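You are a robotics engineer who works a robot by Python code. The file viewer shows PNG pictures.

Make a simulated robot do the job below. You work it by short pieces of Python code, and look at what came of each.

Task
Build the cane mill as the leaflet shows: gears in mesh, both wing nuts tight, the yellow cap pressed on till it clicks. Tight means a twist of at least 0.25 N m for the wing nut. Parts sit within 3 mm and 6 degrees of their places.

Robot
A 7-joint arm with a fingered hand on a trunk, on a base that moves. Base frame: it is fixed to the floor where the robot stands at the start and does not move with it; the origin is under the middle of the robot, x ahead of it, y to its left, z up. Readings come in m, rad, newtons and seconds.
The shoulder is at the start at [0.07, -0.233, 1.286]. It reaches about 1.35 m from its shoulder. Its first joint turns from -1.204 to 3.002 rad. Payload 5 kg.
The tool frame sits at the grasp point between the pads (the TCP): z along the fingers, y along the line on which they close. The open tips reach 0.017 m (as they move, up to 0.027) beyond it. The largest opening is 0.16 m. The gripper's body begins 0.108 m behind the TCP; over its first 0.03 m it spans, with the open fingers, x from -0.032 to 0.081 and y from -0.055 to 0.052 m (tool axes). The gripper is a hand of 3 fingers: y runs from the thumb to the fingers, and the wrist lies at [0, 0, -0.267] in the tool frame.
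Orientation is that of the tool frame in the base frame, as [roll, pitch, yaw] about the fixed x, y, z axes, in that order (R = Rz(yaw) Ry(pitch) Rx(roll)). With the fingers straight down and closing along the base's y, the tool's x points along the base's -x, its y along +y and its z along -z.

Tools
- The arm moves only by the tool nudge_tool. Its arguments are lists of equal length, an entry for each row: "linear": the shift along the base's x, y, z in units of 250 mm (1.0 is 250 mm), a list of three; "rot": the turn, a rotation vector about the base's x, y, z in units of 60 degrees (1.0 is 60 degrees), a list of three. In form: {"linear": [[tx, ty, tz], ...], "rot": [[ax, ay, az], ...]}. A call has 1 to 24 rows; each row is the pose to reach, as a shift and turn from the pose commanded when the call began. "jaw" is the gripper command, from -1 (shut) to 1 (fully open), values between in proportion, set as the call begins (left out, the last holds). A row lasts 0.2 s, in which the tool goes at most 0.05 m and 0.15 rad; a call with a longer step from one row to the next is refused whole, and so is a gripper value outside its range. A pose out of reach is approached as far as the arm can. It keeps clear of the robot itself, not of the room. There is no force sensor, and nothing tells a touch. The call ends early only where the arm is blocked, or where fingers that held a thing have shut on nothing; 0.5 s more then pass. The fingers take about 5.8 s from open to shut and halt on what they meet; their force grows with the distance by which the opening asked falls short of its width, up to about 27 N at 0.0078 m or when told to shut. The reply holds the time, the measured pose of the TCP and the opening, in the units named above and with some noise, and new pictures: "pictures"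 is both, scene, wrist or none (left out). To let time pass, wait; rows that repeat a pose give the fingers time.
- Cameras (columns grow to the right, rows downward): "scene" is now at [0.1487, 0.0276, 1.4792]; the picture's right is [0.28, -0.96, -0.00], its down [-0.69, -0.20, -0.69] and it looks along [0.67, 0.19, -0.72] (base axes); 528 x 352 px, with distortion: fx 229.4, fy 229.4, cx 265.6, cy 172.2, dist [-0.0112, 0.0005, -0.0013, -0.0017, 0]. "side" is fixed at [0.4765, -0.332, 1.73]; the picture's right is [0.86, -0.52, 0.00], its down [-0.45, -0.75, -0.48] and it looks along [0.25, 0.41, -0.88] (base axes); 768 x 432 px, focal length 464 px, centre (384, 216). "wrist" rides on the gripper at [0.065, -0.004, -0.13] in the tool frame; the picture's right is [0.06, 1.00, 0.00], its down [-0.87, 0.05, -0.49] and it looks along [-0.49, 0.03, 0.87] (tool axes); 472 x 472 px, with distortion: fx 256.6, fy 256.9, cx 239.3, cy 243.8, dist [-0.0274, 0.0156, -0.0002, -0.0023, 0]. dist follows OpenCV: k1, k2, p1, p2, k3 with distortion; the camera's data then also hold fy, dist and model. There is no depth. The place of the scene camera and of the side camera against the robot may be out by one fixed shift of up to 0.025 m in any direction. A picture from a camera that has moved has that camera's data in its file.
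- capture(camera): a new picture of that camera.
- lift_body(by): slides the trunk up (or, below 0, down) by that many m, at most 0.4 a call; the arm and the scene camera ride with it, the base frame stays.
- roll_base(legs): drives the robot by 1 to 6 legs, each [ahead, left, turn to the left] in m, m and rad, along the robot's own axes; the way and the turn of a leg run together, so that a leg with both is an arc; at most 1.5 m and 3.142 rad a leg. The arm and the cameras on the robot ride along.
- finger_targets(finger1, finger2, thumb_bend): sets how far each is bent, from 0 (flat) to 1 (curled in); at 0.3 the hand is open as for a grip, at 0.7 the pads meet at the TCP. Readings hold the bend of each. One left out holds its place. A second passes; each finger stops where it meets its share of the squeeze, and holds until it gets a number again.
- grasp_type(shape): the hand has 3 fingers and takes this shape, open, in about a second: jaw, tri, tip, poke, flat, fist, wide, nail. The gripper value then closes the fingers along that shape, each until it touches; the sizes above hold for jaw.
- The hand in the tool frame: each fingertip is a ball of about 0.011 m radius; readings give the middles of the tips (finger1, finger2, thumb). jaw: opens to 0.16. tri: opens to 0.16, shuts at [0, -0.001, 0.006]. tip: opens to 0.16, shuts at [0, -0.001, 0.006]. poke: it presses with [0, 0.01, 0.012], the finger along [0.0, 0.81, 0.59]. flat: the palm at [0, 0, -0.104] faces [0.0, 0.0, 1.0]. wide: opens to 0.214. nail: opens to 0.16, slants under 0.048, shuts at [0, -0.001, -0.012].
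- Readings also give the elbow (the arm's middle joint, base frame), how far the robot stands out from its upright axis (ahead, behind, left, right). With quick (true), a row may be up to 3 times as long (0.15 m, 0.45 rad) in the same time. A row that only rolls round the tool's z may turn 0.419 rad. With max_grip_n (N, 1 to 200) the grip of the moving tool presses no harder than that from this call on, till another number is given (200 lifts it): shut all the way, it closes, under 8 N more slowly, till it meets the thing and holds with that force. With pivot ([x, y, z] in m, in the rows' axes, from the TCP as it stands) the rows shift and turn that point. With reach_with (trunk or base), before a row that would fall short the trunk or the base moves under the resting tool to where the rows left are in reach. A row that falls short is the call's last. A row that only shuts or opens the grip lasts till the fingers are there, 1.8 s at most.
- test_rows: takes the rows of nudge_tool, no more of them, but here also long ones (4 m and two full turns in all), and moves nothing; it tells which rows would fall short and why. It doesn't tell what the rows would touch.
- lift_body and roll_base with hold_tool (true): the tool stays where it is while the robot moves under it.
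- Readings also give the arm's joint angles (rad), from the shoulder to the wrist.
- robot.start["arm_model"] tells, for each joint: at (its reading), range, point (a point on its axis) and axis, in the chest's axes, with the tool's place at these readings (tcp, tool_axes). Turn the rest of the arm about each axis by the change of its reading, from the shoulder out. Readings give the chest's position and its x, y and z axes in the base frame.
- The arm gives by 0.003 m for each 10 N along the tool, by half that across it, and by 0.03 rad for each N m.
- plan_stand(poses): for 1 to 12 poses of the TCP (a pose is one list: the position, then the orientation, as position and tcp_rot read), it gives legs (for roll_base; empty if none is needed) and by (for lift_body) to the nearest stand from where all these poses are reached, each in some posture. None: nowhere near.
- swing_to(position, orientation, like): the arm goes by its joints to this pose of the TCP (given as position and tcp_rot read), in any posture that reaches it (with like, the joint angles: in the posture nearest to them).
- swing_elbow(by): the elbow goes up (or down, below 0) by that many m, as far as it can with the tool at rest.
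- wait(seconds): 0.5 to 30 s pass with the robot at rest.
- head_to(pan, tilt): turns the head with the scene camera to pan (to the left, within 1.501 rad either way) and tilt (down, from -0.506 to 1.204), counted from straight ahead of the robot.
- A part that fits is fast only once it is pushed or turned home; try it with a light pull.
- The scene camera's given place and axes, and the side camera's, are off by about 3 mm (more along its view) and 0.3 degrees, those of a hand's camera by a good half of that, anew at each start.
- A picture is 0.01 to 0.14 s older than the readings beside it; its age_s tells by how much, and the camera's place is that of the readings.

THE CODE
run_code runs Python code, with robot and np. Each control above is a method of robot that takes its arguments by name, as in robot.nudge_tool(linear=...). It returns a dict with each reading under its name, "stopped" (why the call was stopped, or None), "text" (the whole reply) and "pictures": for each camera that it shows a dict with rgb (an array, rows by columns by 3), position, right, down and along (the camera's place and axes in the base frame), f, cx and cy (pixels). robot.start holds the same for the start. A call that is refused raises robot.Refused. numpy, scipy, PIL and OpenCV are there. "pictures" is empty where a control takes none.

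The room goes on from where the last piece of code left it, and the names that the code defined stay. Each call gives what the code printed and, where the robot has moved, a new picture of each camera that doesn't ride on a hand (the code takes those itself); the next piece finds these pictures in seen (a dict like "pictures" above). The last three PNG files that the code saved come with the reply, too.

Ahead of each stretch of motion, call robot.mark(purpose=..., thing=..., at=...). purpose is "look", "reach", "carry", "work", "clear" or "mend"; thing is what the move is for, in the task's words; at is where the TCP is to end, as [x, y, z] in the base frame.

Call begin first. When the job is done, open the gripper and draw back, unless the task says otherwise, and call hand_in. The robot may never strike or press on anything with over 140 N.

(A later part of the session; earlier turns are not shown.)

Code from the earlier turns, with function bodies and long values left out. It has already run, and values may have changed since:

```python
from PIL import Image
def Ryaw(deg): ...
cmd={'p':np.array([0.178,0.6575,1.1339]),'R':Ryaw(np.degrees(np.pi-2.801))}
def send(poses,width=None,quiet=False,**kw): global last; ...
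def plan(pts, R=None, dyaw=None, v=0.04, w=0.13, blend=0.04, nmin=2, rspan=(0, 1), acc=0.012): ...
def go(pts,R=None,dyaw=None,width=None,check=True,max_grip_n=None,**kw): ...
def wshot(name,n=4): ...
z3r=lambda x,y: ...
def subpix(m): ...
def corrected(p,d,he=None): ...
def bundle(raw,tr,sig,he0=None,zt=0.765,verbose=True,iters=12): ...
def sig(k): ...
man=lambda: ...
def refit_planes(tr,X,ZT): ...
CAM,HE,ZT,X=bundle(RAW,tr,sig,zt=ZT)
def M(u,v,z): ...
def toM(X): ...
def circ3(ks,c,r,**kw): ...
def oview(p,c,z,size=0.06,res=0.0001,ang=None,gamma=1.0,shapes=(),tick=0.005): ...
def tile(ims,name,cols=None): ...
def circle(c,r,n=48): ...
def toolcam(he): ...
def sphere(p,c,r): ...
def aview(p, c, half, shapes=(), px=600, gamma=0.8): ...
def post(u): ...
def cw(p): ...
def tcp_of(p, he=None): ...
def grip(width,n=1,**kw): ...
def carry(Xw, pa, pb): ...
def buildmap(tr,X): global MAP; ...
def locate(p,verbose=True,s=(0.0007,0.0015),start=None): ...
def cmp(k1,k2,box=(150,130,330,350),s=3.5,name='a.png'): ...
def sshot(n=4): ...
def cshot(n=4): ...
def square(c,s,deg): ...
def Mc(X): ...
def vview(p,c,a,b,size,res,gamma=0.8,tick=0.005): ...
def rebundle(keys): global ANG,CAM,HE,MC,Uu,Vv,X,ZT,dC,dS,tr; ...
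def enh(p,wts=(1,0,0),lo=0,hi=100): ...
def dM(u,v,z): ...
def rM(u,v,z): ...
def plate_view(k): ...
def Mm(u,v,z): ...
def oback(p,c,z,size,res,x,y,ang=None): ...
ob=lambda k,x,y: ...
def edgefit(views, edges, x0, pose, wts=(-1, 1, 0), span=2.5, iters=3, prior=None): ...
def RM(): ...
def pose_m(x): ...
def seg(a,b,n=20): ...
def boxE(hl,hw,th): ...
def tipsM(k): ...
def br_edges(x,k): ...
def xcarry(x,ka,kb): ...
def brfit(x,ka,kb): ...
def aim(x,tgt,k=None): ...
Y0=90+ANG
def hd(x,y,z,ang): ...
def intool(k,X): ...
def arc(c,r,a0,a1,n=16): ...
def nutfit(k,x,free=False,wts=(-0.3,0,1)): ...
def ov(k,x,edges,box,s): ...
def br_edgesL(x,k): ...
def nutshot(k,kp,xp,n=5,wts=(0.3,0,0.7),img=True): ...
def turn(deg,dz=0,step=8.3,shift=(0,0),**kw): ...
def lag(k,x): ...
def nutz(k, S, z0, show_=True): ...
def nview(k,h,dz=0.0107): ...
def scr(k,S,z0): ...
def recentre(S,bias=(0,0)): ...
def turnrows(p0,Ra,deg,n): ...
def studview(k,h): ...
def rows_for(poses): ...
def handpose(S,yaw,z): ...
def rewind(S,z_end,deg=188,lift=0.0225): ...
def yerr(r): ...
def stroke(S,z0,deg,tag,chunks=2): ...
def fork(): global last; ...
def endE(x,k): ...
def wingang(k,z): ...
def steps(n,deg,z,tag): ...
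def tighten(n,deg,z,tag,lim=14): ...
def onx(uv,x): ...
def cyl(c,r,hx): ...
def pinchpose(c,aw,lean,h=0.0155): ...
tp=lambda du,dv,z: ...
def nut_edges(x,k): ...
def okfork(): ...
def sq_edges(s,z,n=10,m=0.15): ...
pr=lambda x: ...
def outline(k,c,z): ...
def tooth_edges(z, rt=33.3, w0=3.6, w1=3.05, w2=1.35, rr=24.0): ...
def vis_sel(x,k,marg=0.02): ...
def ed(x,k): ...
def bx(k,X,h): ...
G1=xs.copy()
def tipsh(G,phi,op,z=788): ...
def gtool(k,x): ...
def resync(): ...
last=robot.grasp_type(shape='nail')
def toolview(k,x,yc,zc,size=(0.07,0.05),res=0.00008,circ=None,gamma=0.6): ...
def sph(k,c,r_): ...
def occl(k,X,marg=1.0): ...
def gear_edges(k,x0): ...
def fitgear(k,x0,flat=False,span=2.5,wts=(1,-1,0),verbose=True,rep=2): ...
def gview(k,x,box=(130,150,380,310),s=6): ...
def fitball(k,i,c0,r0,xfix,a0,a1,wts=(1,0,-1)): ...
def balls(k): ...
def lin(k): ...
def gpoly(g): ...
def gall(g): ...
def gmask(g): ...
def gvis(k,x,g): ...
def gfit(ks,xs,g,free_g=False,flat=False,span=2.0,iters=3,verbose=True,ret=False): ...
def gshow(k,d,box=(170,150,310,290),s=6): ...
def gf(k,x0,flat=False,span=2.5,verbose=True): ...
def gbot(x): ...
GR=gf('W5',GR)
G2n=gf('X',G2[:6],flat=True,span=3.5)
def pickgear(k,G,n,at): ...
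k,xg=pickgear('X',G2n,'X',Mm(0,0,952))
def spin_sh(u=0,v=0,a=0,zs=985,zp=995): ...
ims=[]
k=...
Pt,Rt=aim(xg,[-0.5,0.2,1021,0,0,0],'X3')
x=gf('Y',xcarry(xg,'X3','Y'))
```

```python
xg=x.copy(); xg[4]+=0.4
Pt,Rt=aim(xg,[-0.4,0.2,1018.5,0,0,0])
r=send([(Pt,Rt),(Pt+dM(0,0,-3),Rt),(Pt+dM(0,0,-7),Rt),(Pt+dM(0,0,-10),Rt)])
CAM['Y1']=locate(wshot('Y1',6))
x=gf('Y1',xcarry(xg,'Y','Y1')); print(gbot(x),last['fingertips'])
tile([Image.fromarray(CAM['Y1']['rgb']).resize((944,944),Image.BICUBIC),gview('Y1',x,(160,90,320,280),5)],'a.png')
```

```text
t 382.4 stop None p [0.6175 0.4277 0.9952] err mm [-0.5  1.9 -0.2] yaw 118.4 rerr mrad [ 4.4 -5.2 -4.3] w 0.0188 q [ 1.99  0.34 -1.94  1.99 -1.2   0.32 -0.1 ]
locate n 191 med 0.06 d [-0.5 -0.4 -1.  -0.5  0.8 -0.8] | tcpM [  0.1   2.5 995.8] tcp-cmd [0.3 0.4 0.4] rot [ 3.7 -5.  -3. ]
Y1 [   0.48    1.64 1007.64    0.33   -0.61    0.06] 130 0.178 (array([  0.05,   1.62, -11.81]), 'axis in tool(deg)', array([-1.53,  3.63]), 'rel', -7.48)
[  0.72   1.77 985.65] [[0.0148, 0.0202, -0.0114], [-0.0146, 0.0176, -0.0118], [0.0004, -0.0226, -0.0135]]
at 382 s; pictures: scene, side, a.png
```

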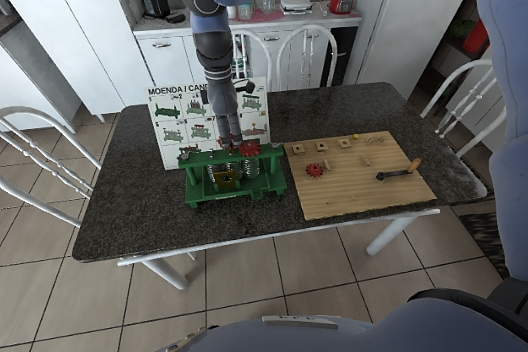

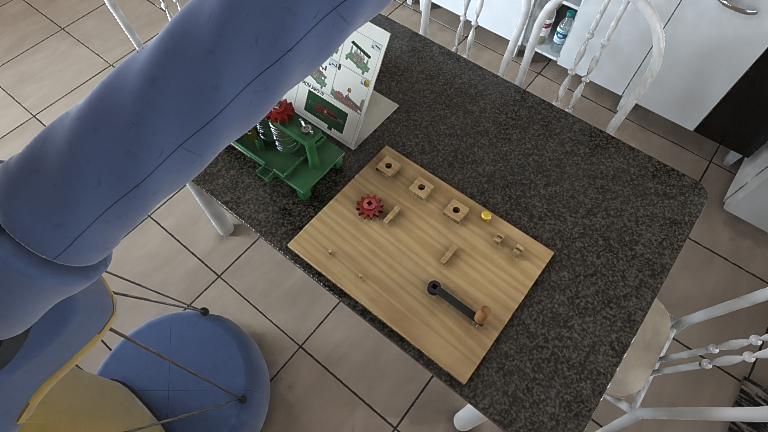

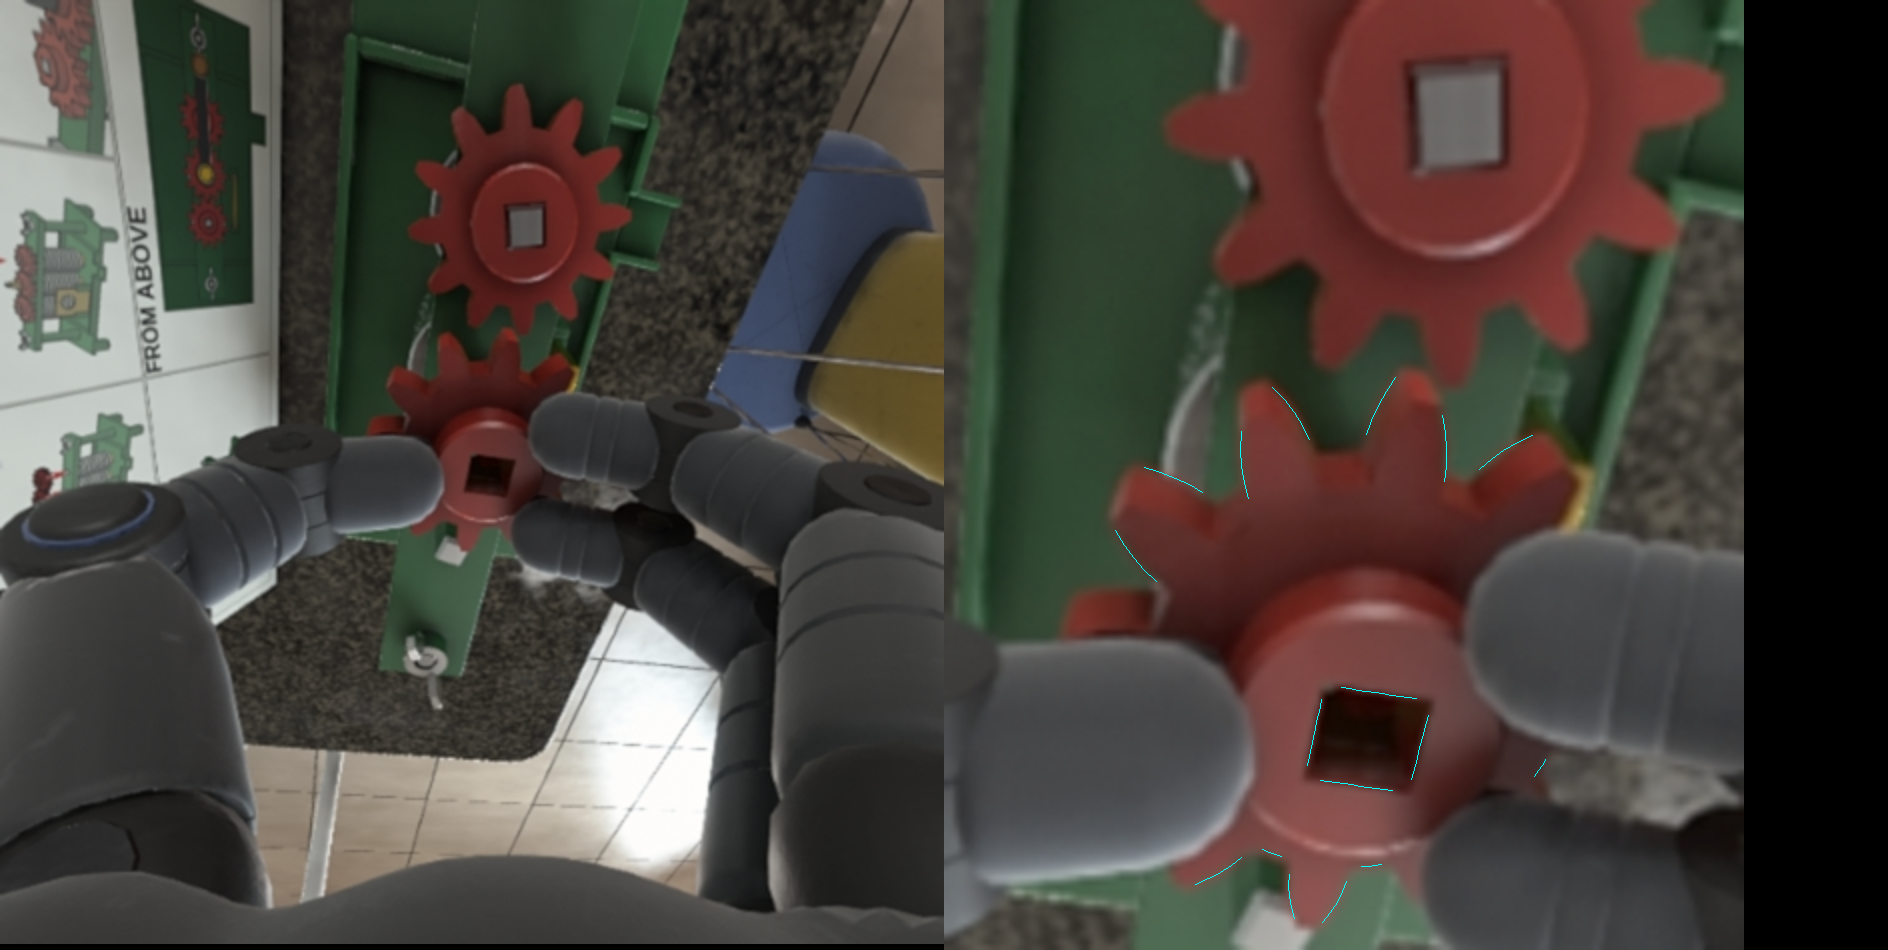

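```python
xg=x.copy()
p0=cmd['p']+dM(-0.9,-1.3,0); R_=cmd['R'].copy()
r=send([(p0+dM(0,0,-z),R_) for z in (0.3,1.5,4,7)])
CAM['Y2']=locate(wshot('Y2',6))
x=gf('Y2',xcarry(xg,'Y1','Y2')); print(gbot(x),last['fingertips']); k='Y2'
if not r['stopped'] and last['position'][2]-cmd['p'][2]<0.0017 and gbot(x)[2]<981:
    xg=x.copy()
    r=go([cmd['p']+dM(0.5*(-0.4-x[0]),0.5*(0.2-x[1]),980-x[2])],v=0.007,acc=0.003)
    CAM['Y3']=locate(wshot('Y3',6))
    x=gf('Y3',xcarry(xg,'Y2','Y3')); print(gbot(x),last['fingertips']); k='Y3'
tile([Image.fromarray(CAM[k]['rgb']).resize((944,944),Image.BICUBIC),gview(k,x,(160,90,320,280),5)],'a.png')
```

```text
t 383.6 stop None p [0.6164 0.4265 0.9892] err mm [-0.   0.4  0.8] yaw 118.4 rerr mrad [ 4.4 -5.2 -4.3] w 0.0187 q [ 1.98  0.34 -1.94  2.   -1.2   0.31 -0.1 ]
locate n 187 med 0.06 d [ 0.2  0.2 -0.1  0.9  1.4 -0.2] | tcpM [ -0.5   0.8 989.4] tcp-cmd [0.1 0.1 1. ] rot [ 4.  -5.2 -2.9]
Y2 [  -0.2     0.03 1000.59    1.58   -0.04   -0.03] 128 0.167 (array([  0.05,   1.49, -11.16]), 'axis in tool(deg)', array([-1.14,  4.92]), 'rel', -7.55)
[ -0.18   0.64 978.59] [[0.0148, 0.0202, -0.0114], [-0.0146, 0.0176, -0.0118], [0.0004, -0.0226, -0.0135]]
t 385.1 stop None p [0.6159 0.4266 0.9683] err mm [-0.6  0.3  0.5] yaw 118.4 rerr mrad [ 4.4 -5.2 -4.3] w 0.0187 q [ 1.96  0.33 -1.96  1.99 -1.18  0.29 -0.1 ]
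locate n 164 med 0.06 d [-0.3 -0.3  0.3  0.9 -0.4 -0.1] | tcpM [ -0.4   0.8 968.7] tcp-cmd [ 0.1 -0.2  0.9] rot [ 4.3 -5.1 -2.7]
Y3 [ -0.13   0.06 979.87   1.41  -0.02   0.09] 117 0.231 (array([ -0.02,   1.46, -11.11]), 'axis in tool(deg)', array([-1.11,  4.76]), 'rel', -7.44)
[ -0.12   0.6  957.87] [[0.0148, 0.0202, -0.0114], [-0.0146, 0.0176, -0.0118], [0.0004, -0.0226, -0.0135]]
at 385 s; pictures: scene, side, a.png
```

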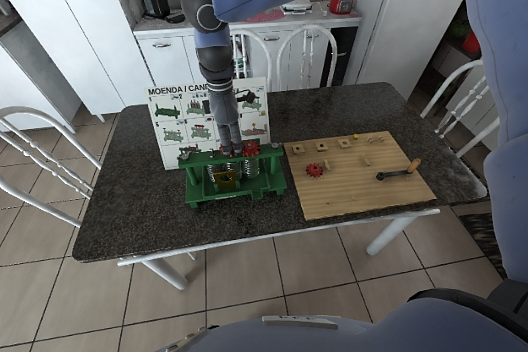

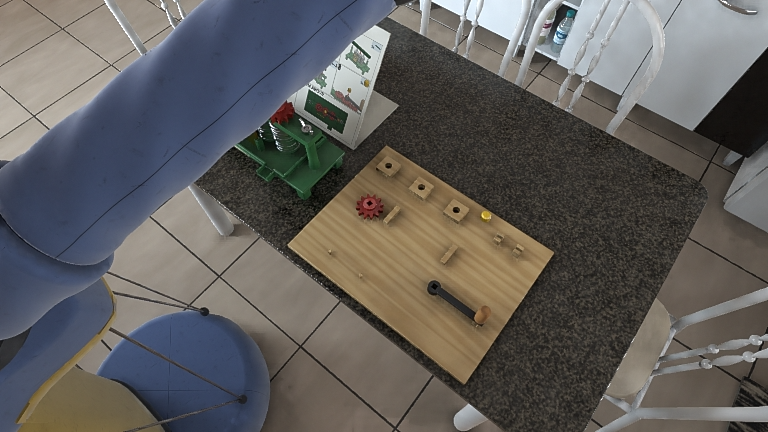

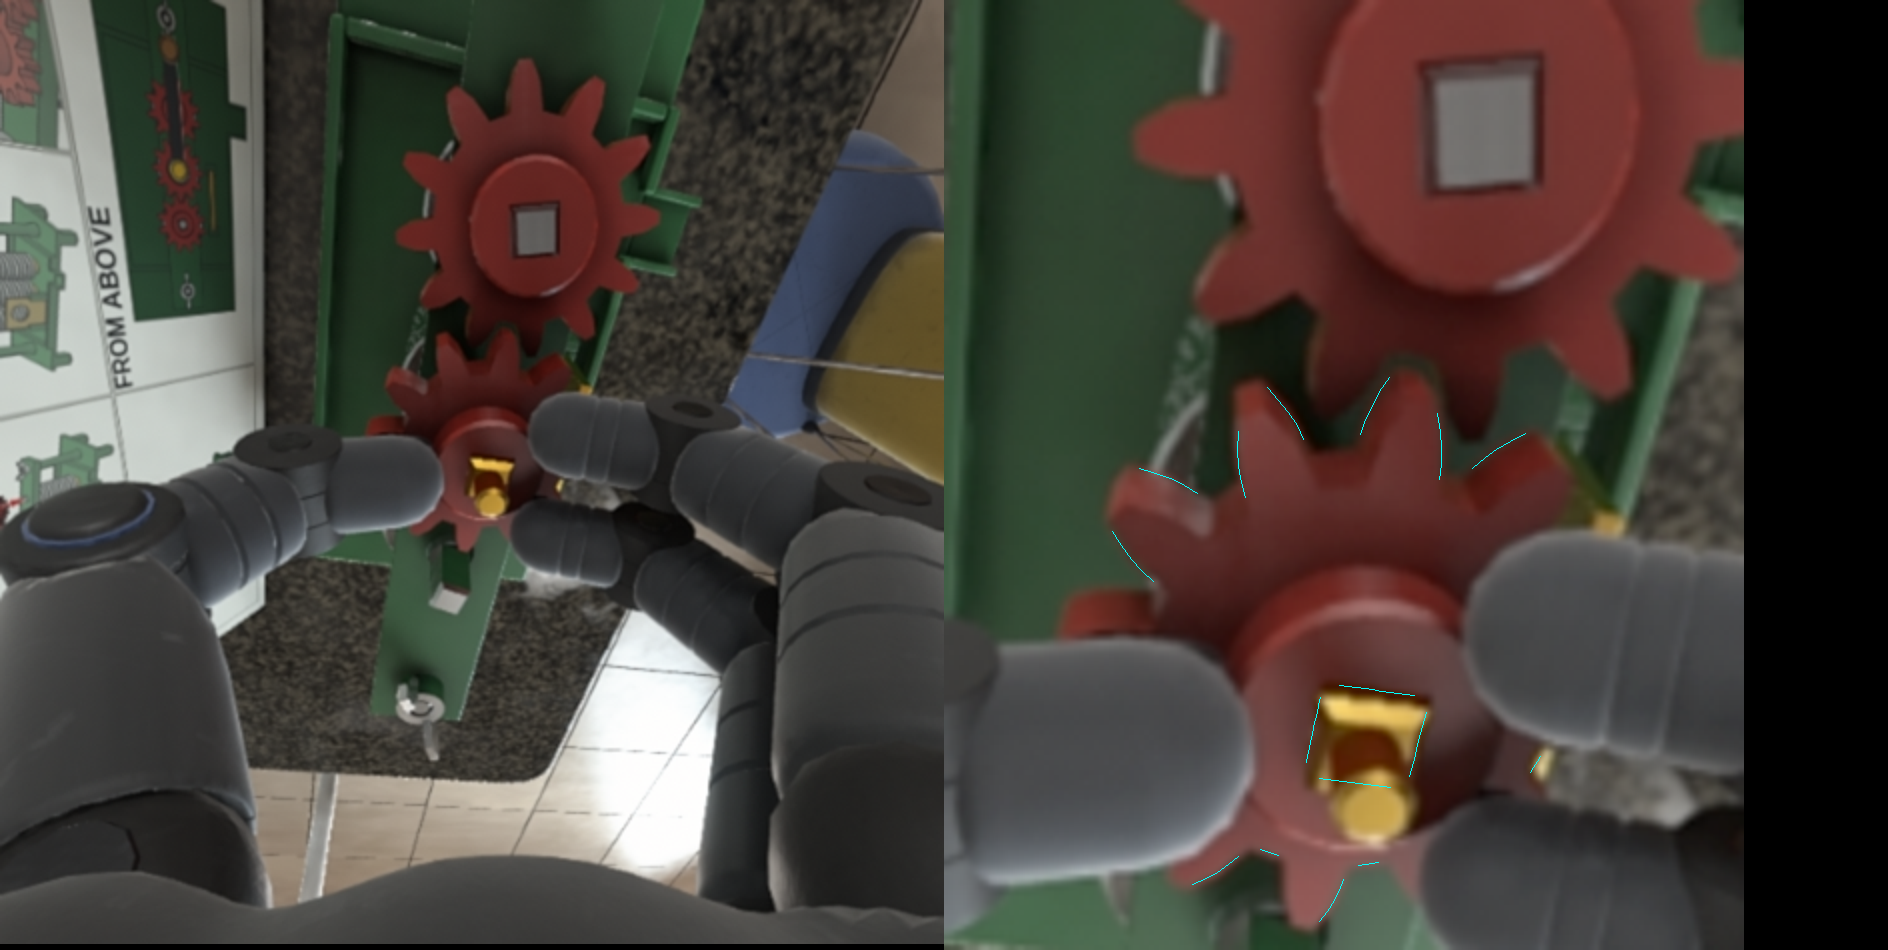

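```python
xg=x.copy()
r=go([cmd['p']+dM(0,0,-18.5)],v=0.006,acc=0.002)
CAM['Y4']=locate(wshot('Y4',6))
x=gf('Y4',xcarry(xg,'Y3','Y4'),span=3.5); print(gbot(x),last['fingertips']); xr=gf('Y4',GR)
tile([Image.fromarray(CAM['Y4']['rgb']).resize((944,944),Image.BICUBIC),gview('Y4',x,(160,90,320,280),5)],'a.png')
```

```text
t 386.6 stop None p [0.6173 0.4274 0.9533] err mm [0.8 1.1 4. ] yaw 118.6 rerr mrad [ 1.4  2.3 -1.2] w 0.0195 q [ 1.94  0.33 -1.97  1.98 -1.17  0.27 -0.1 ]
locate n 152 med 0.05 d [-0.   0.2 -0.  -0.1 -0.1  0.1] | tcpM [ -0.5   1.3 953.2] tcp-cmd [0.5 0.1 3.9] rot [ 2.5 -0.6 -1.6]
Y4 [ -0.18   0.37 965.72   0.8   -0.73   0.41] 101 0.284 (array([  0.03,   1.77, -12.45]), 'axis in tool(deg)', array([-1.77,  4.34]), 'rel', -7.23)
[  0.1    0.68 943.72] [[0.0149, 0.0198, -0.0128], [-0.0147, 0.0192, -0.012], [0.0002, -0.0223, -0.013]]
Y4 [ 57.83  -0.24 964.98   0.08   0.12  15.1 ] 170 0.215 (array([ 57.46,  10.  , -12.14]), 'axis in tool(deg)', array([-0.82,  3.7 ]), 'rel', 7.49)
at 387 s; pictures: scene, side, a.png
```

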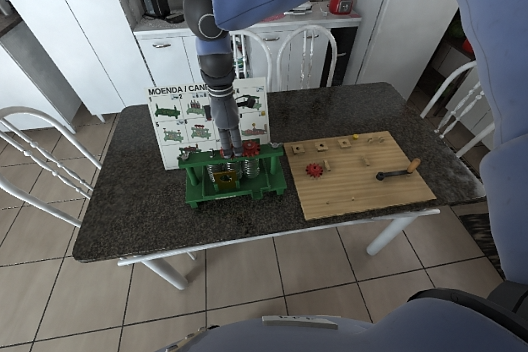

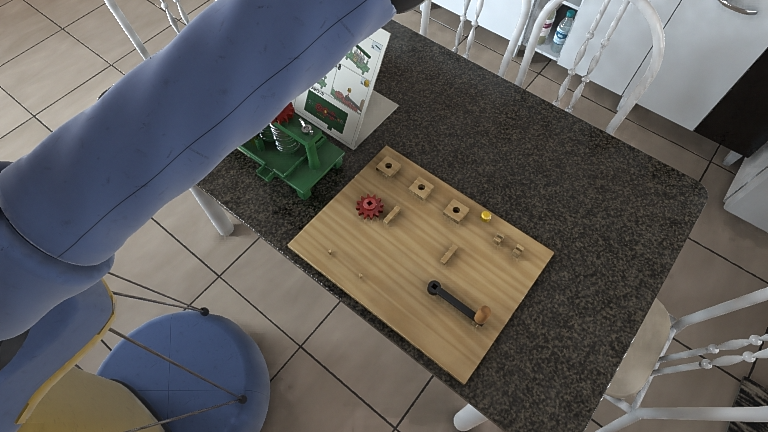

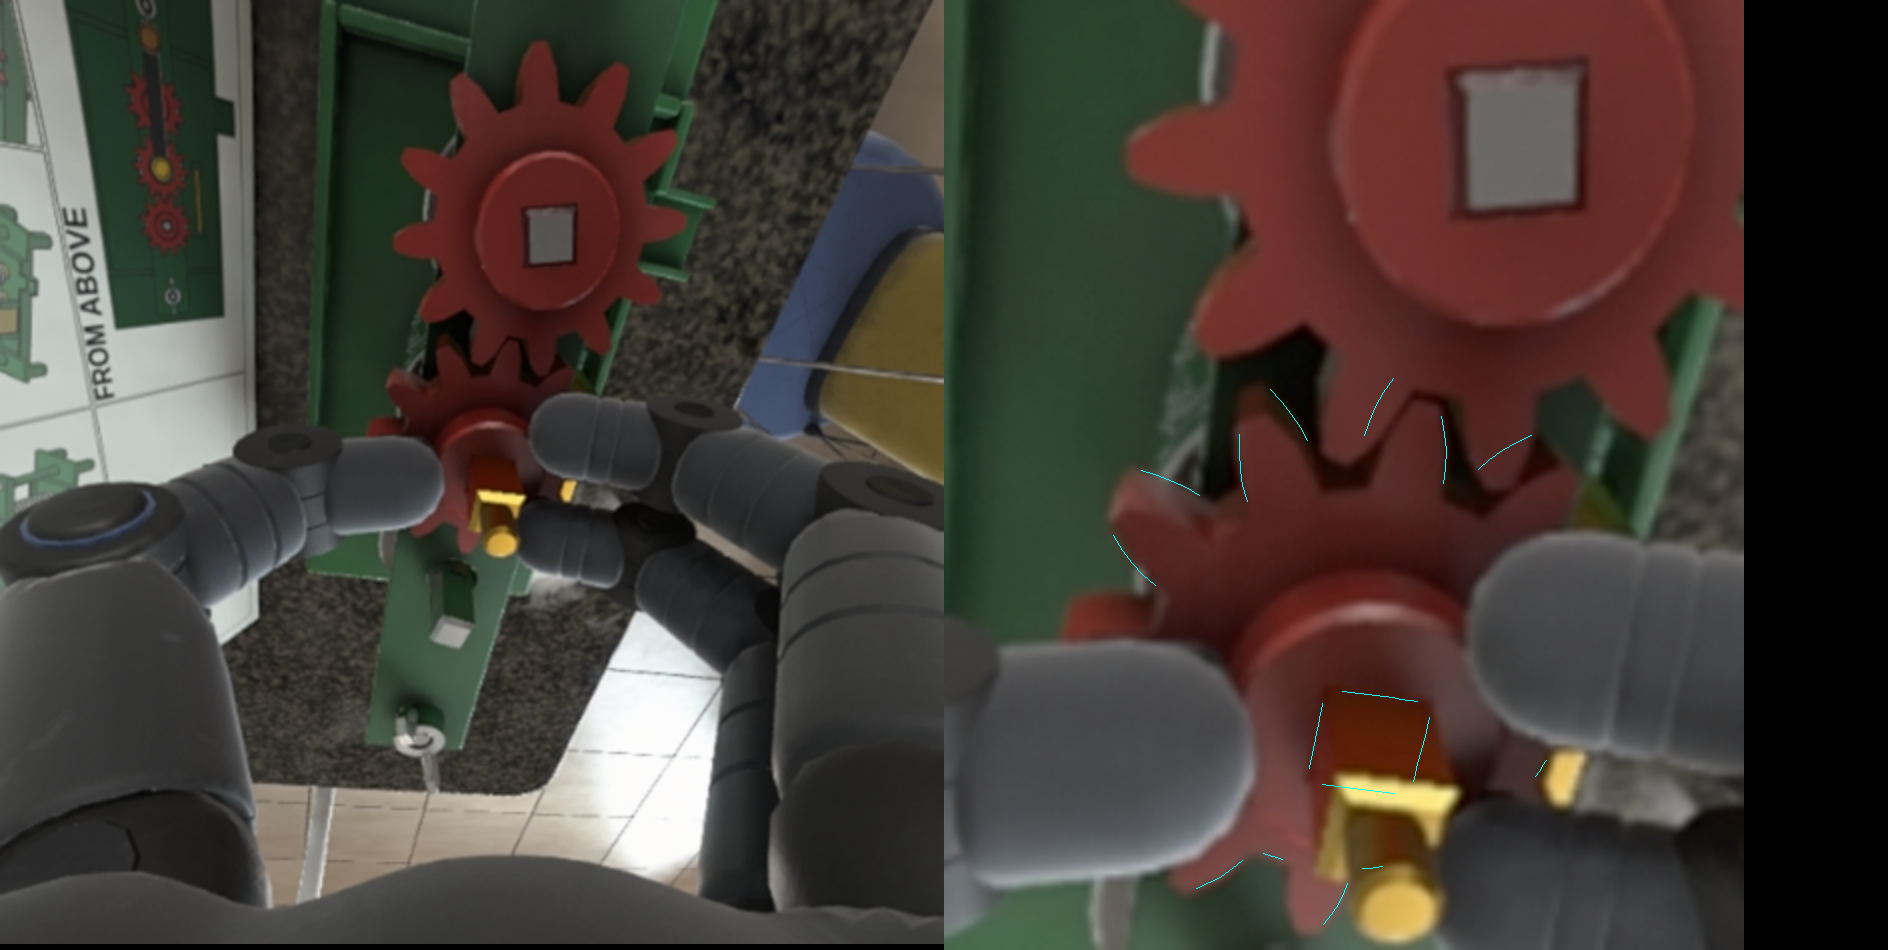

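```python
GM=x.copy()
robot.mark(purpose="clear",thing="gear",at=[float(v) for v in cmd['p']+dM(0,0,58)])
r=send([(cmd['p']+dM(0,0,z),cmd['R'].copy()) for z in (4,6,9,21,40,58)],width=0.033)
CAM['Y5']=locate(wshot('Y5',6)); GM=gf('Y5',GM); GR=gf('Y5',GR)
ph=1
robot.mark(purpose="reach",thing="gear",at=[float(v) for v in Mm(G1[0],G1[1],783)])
tgt=Mm(G1[0],G1[1],805)+hd(0,2,0,ph)
r=go([Mm(60,0,1018),Mm(245,4,1000),tgt+dM(-4,0,70),tgt],R=Ryaw(Y0+ph),v=0.045,blend=0.07,acc=0.010,rspan=(0.1,0.85))
CAM['Z']=locate(wshot('Z'))
G1n=gf('Z',G1[:6],flat=True,span=3.5); print(last['fingertips'])
tile([Image.fromarray(CAM[k]['rgb']).resize((944,944),Image.BICUBIC) for k in ['Y5','Z']],'a.png')
tile([oview(CAM[k],Mm(-58,0,0),0.9662,0.03,0.00005,shapes=[square(Mm(-58.3,0,966.2),0.009,-15),square(Mm(-58.3,0,964.2),0.011,-15)]) for k in ['Y3','Y4','Y5']],'b.png')
```

```text
t 388.6 stop None p [0.6174 0.4275 1.0086] err mm [0.9 1.2 1.3] yaw 118.4 rerr mrad [ 4.3 -2.9 -4.3] w 0.0302 q [ 2.01  0.34 -1.94  1.99 -1.2   0.35 -0.1 ]
locate n 199 med 0.06 d [ 0.1  0.4 -1.1  0.4 -0.7 -1.8] | tcpM [  -0.5    2.2 1008.5] tcp-cmd [1.3 0.4 1.2] rot [ 3.7 -2.1 -2.3]
Y5 [ -0.43   0.64 964.43  -0.57  -0.42   0.21] 200 0.227 (array([ 0.6 , -1.19, 44.04]), 'axis in tool(deg)', array([-1.31,  2.91]), 'rel', -7.38)
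Y5 [ 57.99  -0.25 964.78   0.35   0.46  15.12] 142 0.176 (array([58.38,  7.39, 43.24]), 'axis in tool(deg)', array([-0.46,  3.81]), 'rel', 7.57)
t 392.6 stop None p [0.7319 0.1504 0.8058] err mm [0.7 0.5 0.8] yaw 112.2 rerr mrad [4.9 1.3 3.7] w 0.0303 q [ 1.79  0.82 -2.15  2.03 -1.13 -0.05 -0.46]
locate n 12 med 0.12 d [-0.7  0.4  0.3  0.5  0.7 -0.6] | tcpM [297.5  10.3 805.2] tcp-cmd [1.  1.5 0.2] rot [3.8 0.3 2.3]
Z [298.04   6.7  795.83   0.     0.   -13.96] 186 0.163 (array([0.55, 3.59, 9.39]), 'axis in tool(deg)', array([-0.21, -0.07]), 'rel', -15.1)
[[0.0154, 0.0277, -0.0122], [-0.0154, 0.027, -0.0123], [0.0, -0.0284, -0.0126]]
at 393 s; pictures: scene, side, a.png, b.png
```

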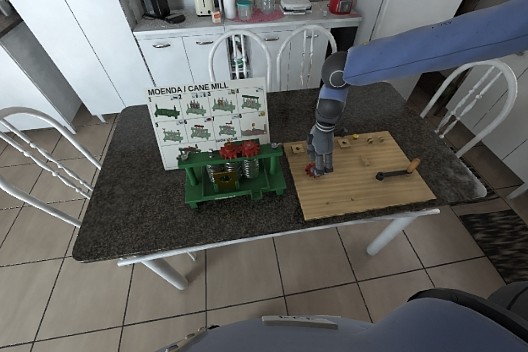

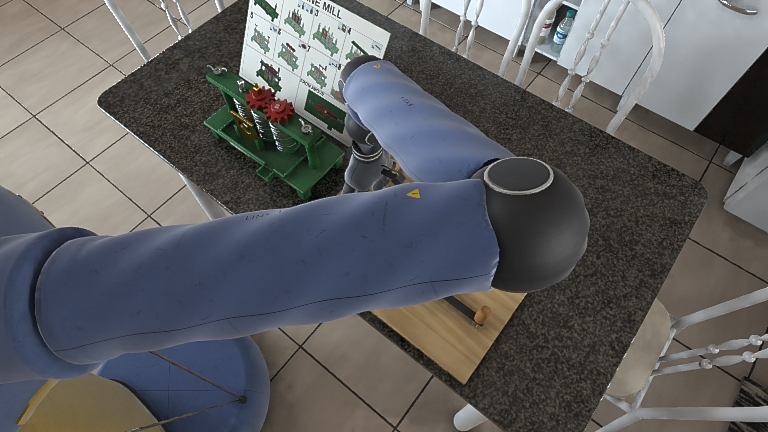

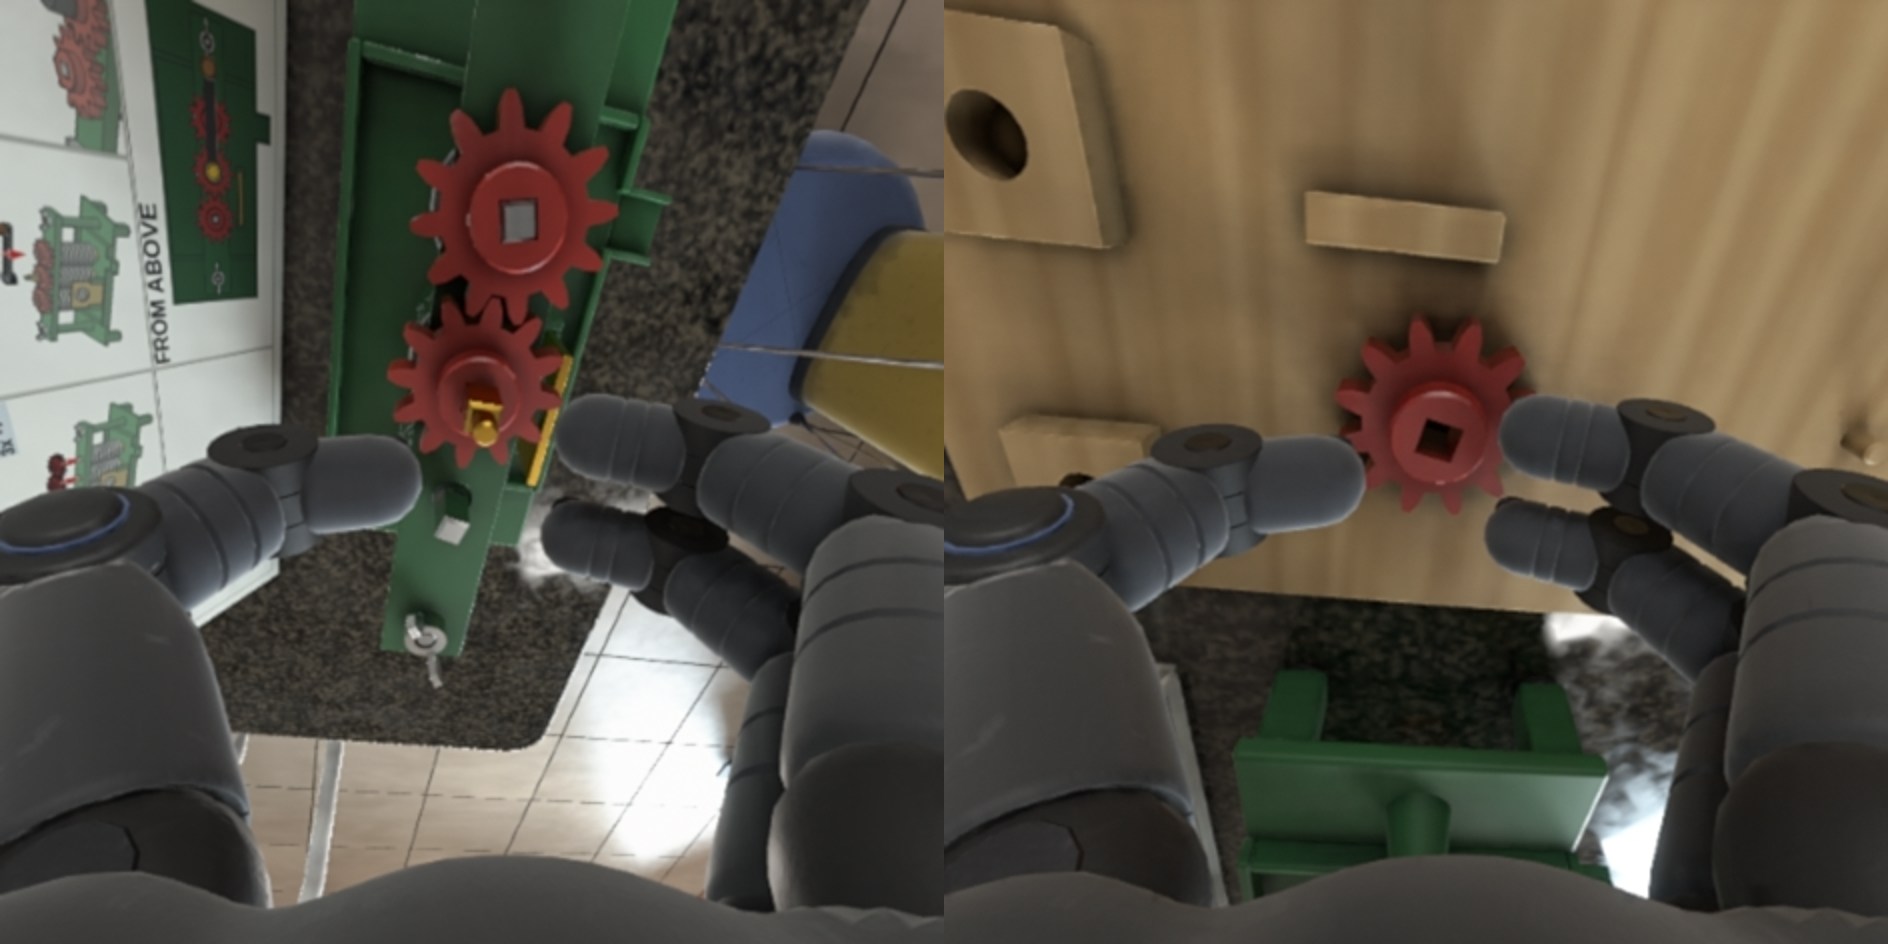

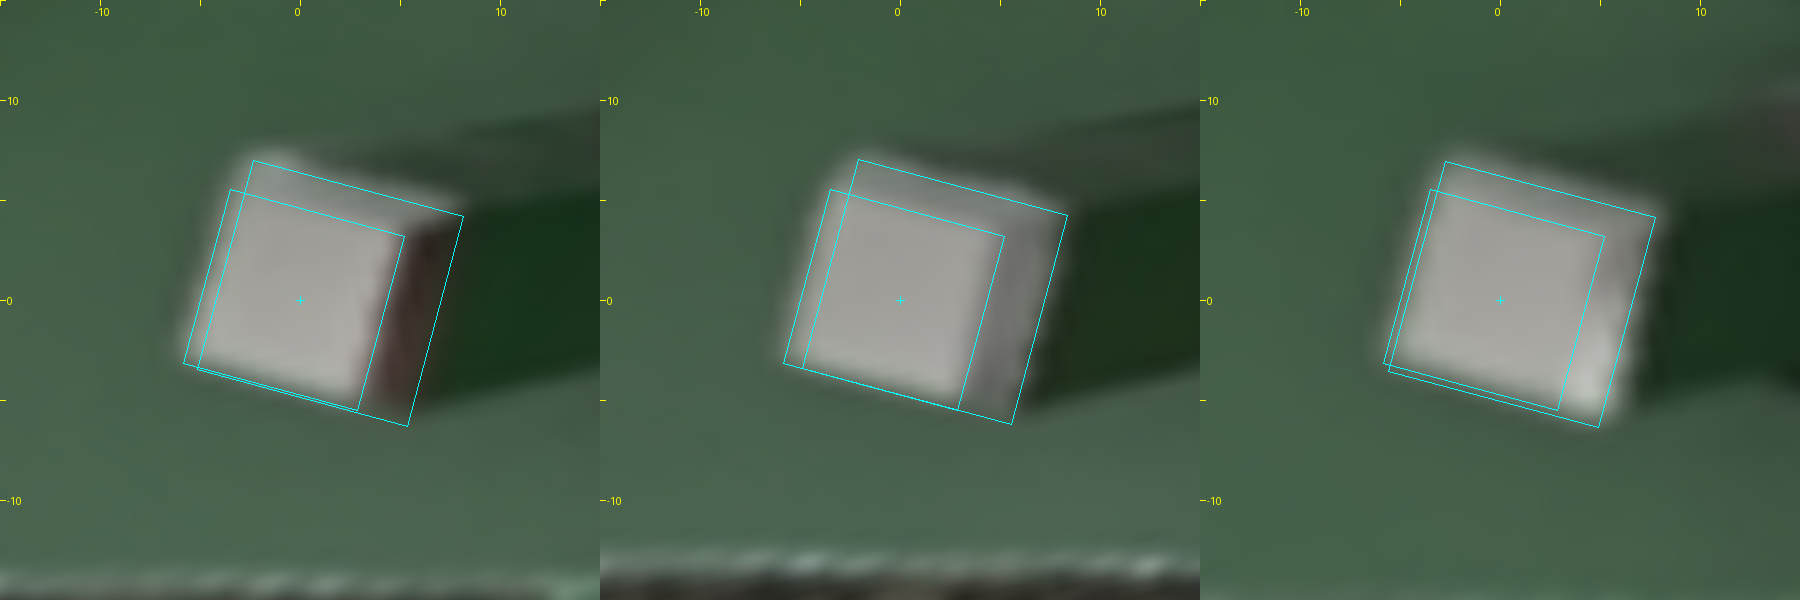

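```python
def pickgear(k,G,n,at,F):
    t=gtool(k,G)[0]
    p0=np.array(last['position'])+cmd['R']@np.array([t[0],t[1]-1.5,0])/1000; d=t[2]+13.5+2.3
    e=cmd['p']-np.array(last['position']); p0[:2]+=0.7*e[:2]
    r=send([(p0+dM(0,0,-d*f),cmd['R'].copy()) for f in (0.19,0.51,0.79,0.93,1)])
    k1,k2,k3=n+'1',n+'2',n+'3'
    CAM[k1]=cw(wshot(k1)); x=gf(k1,G,span=4); t=gtool(k1,x)[0]
    if t[2]>-12.9 or abs(t[0])>1.8: print('not down'); return k1,x
    r=send([(cmd['p'].copy(),cmd['R'].copy())],jaw=-1,max_grip_n=F)
    CAM[k2]=cw(wshot(k2)); x=gf(k2,x,span=3); print(last['fingertips'])
    if gtool(k2,x)[0][2]>-12.9: print('rode up'); return k2,x
    robot.mark(purpose="carry",thing="gear",at=[float(v) for v in at])
    r=send([(cmd['p']+dM(0,0,z),cmd['R'].copy()) for z in (3,7,13,21,29)])
    if r['stopped']: resync()
    CAM[k3]=cw(wshot(k3,6)); x=gf(k3,xcarry(x,k2,k3),span=4); print(last['fingertips'])
    return k3,x
k,xg=pickgear('Z',G1n,'Z',Mm(-58,0,952),17)
tile([gview(k,xg)],'a.png')
```

```text
t 394.1 stop None p [0.7307 0.1506 0.7831] err mm [1.1 1.8 2.5] yaw 112.2 rerr mrad [3.1 3.  3.7] w 0.0329 q [ 1.75  0.82 -2.16  2.01 -1.1  -0.08 -0.48]
Z1 [297.95   6.22 795.13  -0.04   0.29 -13.9 ] 140 0.157 (array([ -0.34,   0.92, -13.8 ]), 'axis in tool(deg)', array([ 0.08, -0.02]), 'rel', -15.08)
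t 395.8 stop None p [0.7294 0.1503 0.7832] err mm [-0.2  1.5  2.6] yaw 112.2 rerr mrad [1.1 5.4 2.7] w 0.0188 q [ 1.75  0.81 -2.16  2.01 -1.11 -0.07 -0.48]
Z2 [298.43   8.19 796.52  -0.08   0.11 -13.81] 134 0.142 (array([  0.06,   0.  , -13.83]), 'axis in tool(deg)', array([-0.02,  0.12]), 'rel', -15.06)
[[0.0149, 0.0188, -0.0123], [-0.0153, 0.0175, -0.0127], [-0.0007, -0.0237, -0.0135]]
t 397.3 stop None p [0.7292 0.1504 0.8109] err mm [-0.4  1.6  1.3] yaw 112.1 rerr mrad [ 3.4 -0.3  1.7] w 0.0186 q [ 1.8   0.82 -2.15  2.04 -1.13 -0.04 -0.46]
Z3 [298.03   7.1  823.76   1.62   0.83 -13.55] 138 0.143 (array([  0.14,   0.4 , -13.51]), 'axis in tool(deg)', array([0.24, 1.59]), 'rel', -14.72)
[[0.015, 0.0192, -0.0113], [-0.0153, 0.0175, -0.0127], [-0.0007, -0.0237, -0.0135]]
at 397 s; pictures: scene, side, a.png
```

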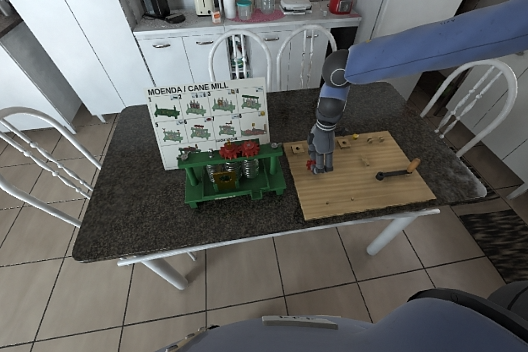

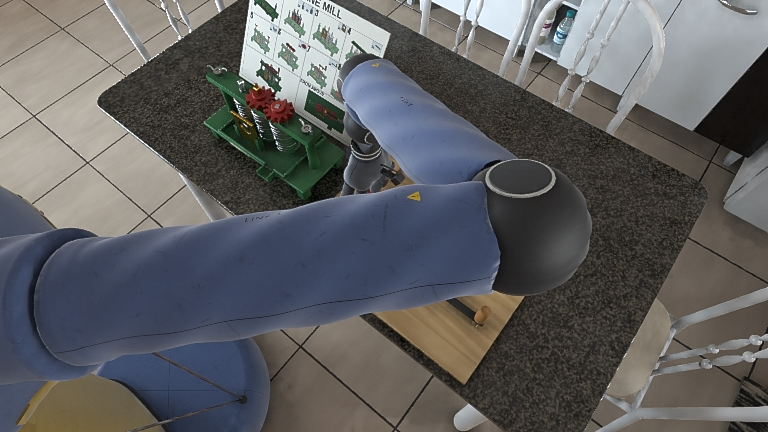

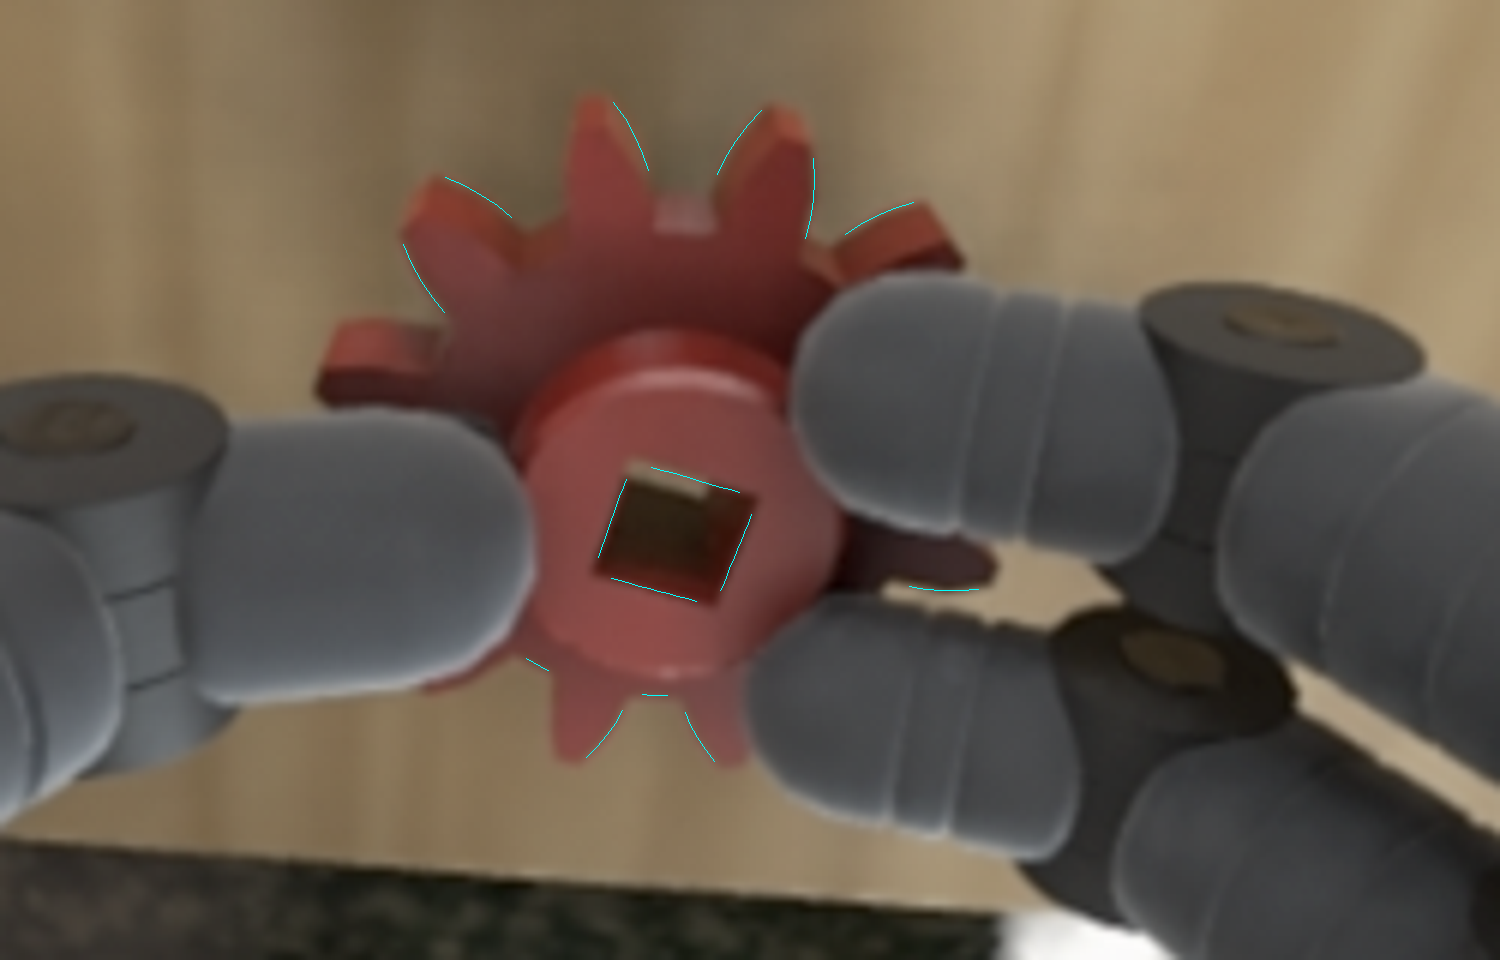

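```python
Pt,Rt=aim(xg,[-58.4,0.2,992.5,0,0,-15],'Z3')
Pt=Pt+dM(0.3,-0.6,0)
pts=[Mm(290,6,900),Mm(215,2,1020),Pt+dM(40,0,48),Pt+dM(0,0,36),Pt]
P=plan(pts,R=Rt,v=0.04,acc=0.007,blend=0.08,rspan=(0.05,0.9)); print([np.round(Mc(p)[[0,2]]).tolist() for p,_ in P])
r=go(pts,R=Rt,v=0.04,acc=0.007,blend=0.08,rspan=(0.05,0.9))
CAM['a']=locate(wshot('a',6))
x=gf('a',xcarry(xg,'Z3','a'),span=3.5); print(gbot(x),last['fingertips'])
xm=gf('a',GM)
tile([Image.fromarray(CAM['a']['rgb']).resize((944,944),Image.BICUBIC),gview('a',x,(160,90,320,280),5)],'a.png')
```

```text
[[299.0, 813.0], [298.0, 823.0], [296.0, 840.0], [292.0, 864.0], [283.0, 894.0], [269.0, 929.0], [250.0, 964.0], [224.0, 993.0], [190.0, 1013.0], [152.0, 1022.0], [113.0, 1023.0], [73.0, 1024.0], [34.0, 1025.0], [-4.0, 1026.0], [-35.0, 1022.0], [-54.0, 1009.0], [-58.0, 993.0], [-58.0, 982.0], [-58.0, 979.0]]
t 401.3 stop None p [0.5946 0.4811 0.9805] err mm [-0.1  1.5  1.5] yaw 111.1 rerr mrad [-3.9 -0.5  5.7] w 0.0180 q [ 1.96  0.23 -1.92  1.96 -1.2   0.28  0.1 ]
locate n 183 med 0.06 d [ 0.3 -1.4  0.5  0.1  0.7  1.6] | tcpM [-58.3  -0.4 979.9] tcp-cmd [-0.1  0.1  0.9] rot [-2.3 -1.5  5.4]
a [-58.19  -0.4  993.32   0.13   0.31 -14.6 ] 134 0.176 (array([  0.2 ,   0.36, -13.39]), 'axis in tool(deg)', array([0.66, 1.76]), 'rel', -14.62)
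[-58.29  -0.32 971.32] [[0.015, 0.0192, -0.0113], [-0.0153, 0.0175, -0.0127], [0.0007, -0.0247, -0.0128]]
a [ -0.14   0.4  964.82   0.69  -0.79   0.21] 158 0.185 (array([58.05, -1.18, 15.48]), 'axis in tool(deg)', array([-0.4 ,  2.24]), 'rel', 0.15)
at 401 s; pictures: scene, side, a.png
```

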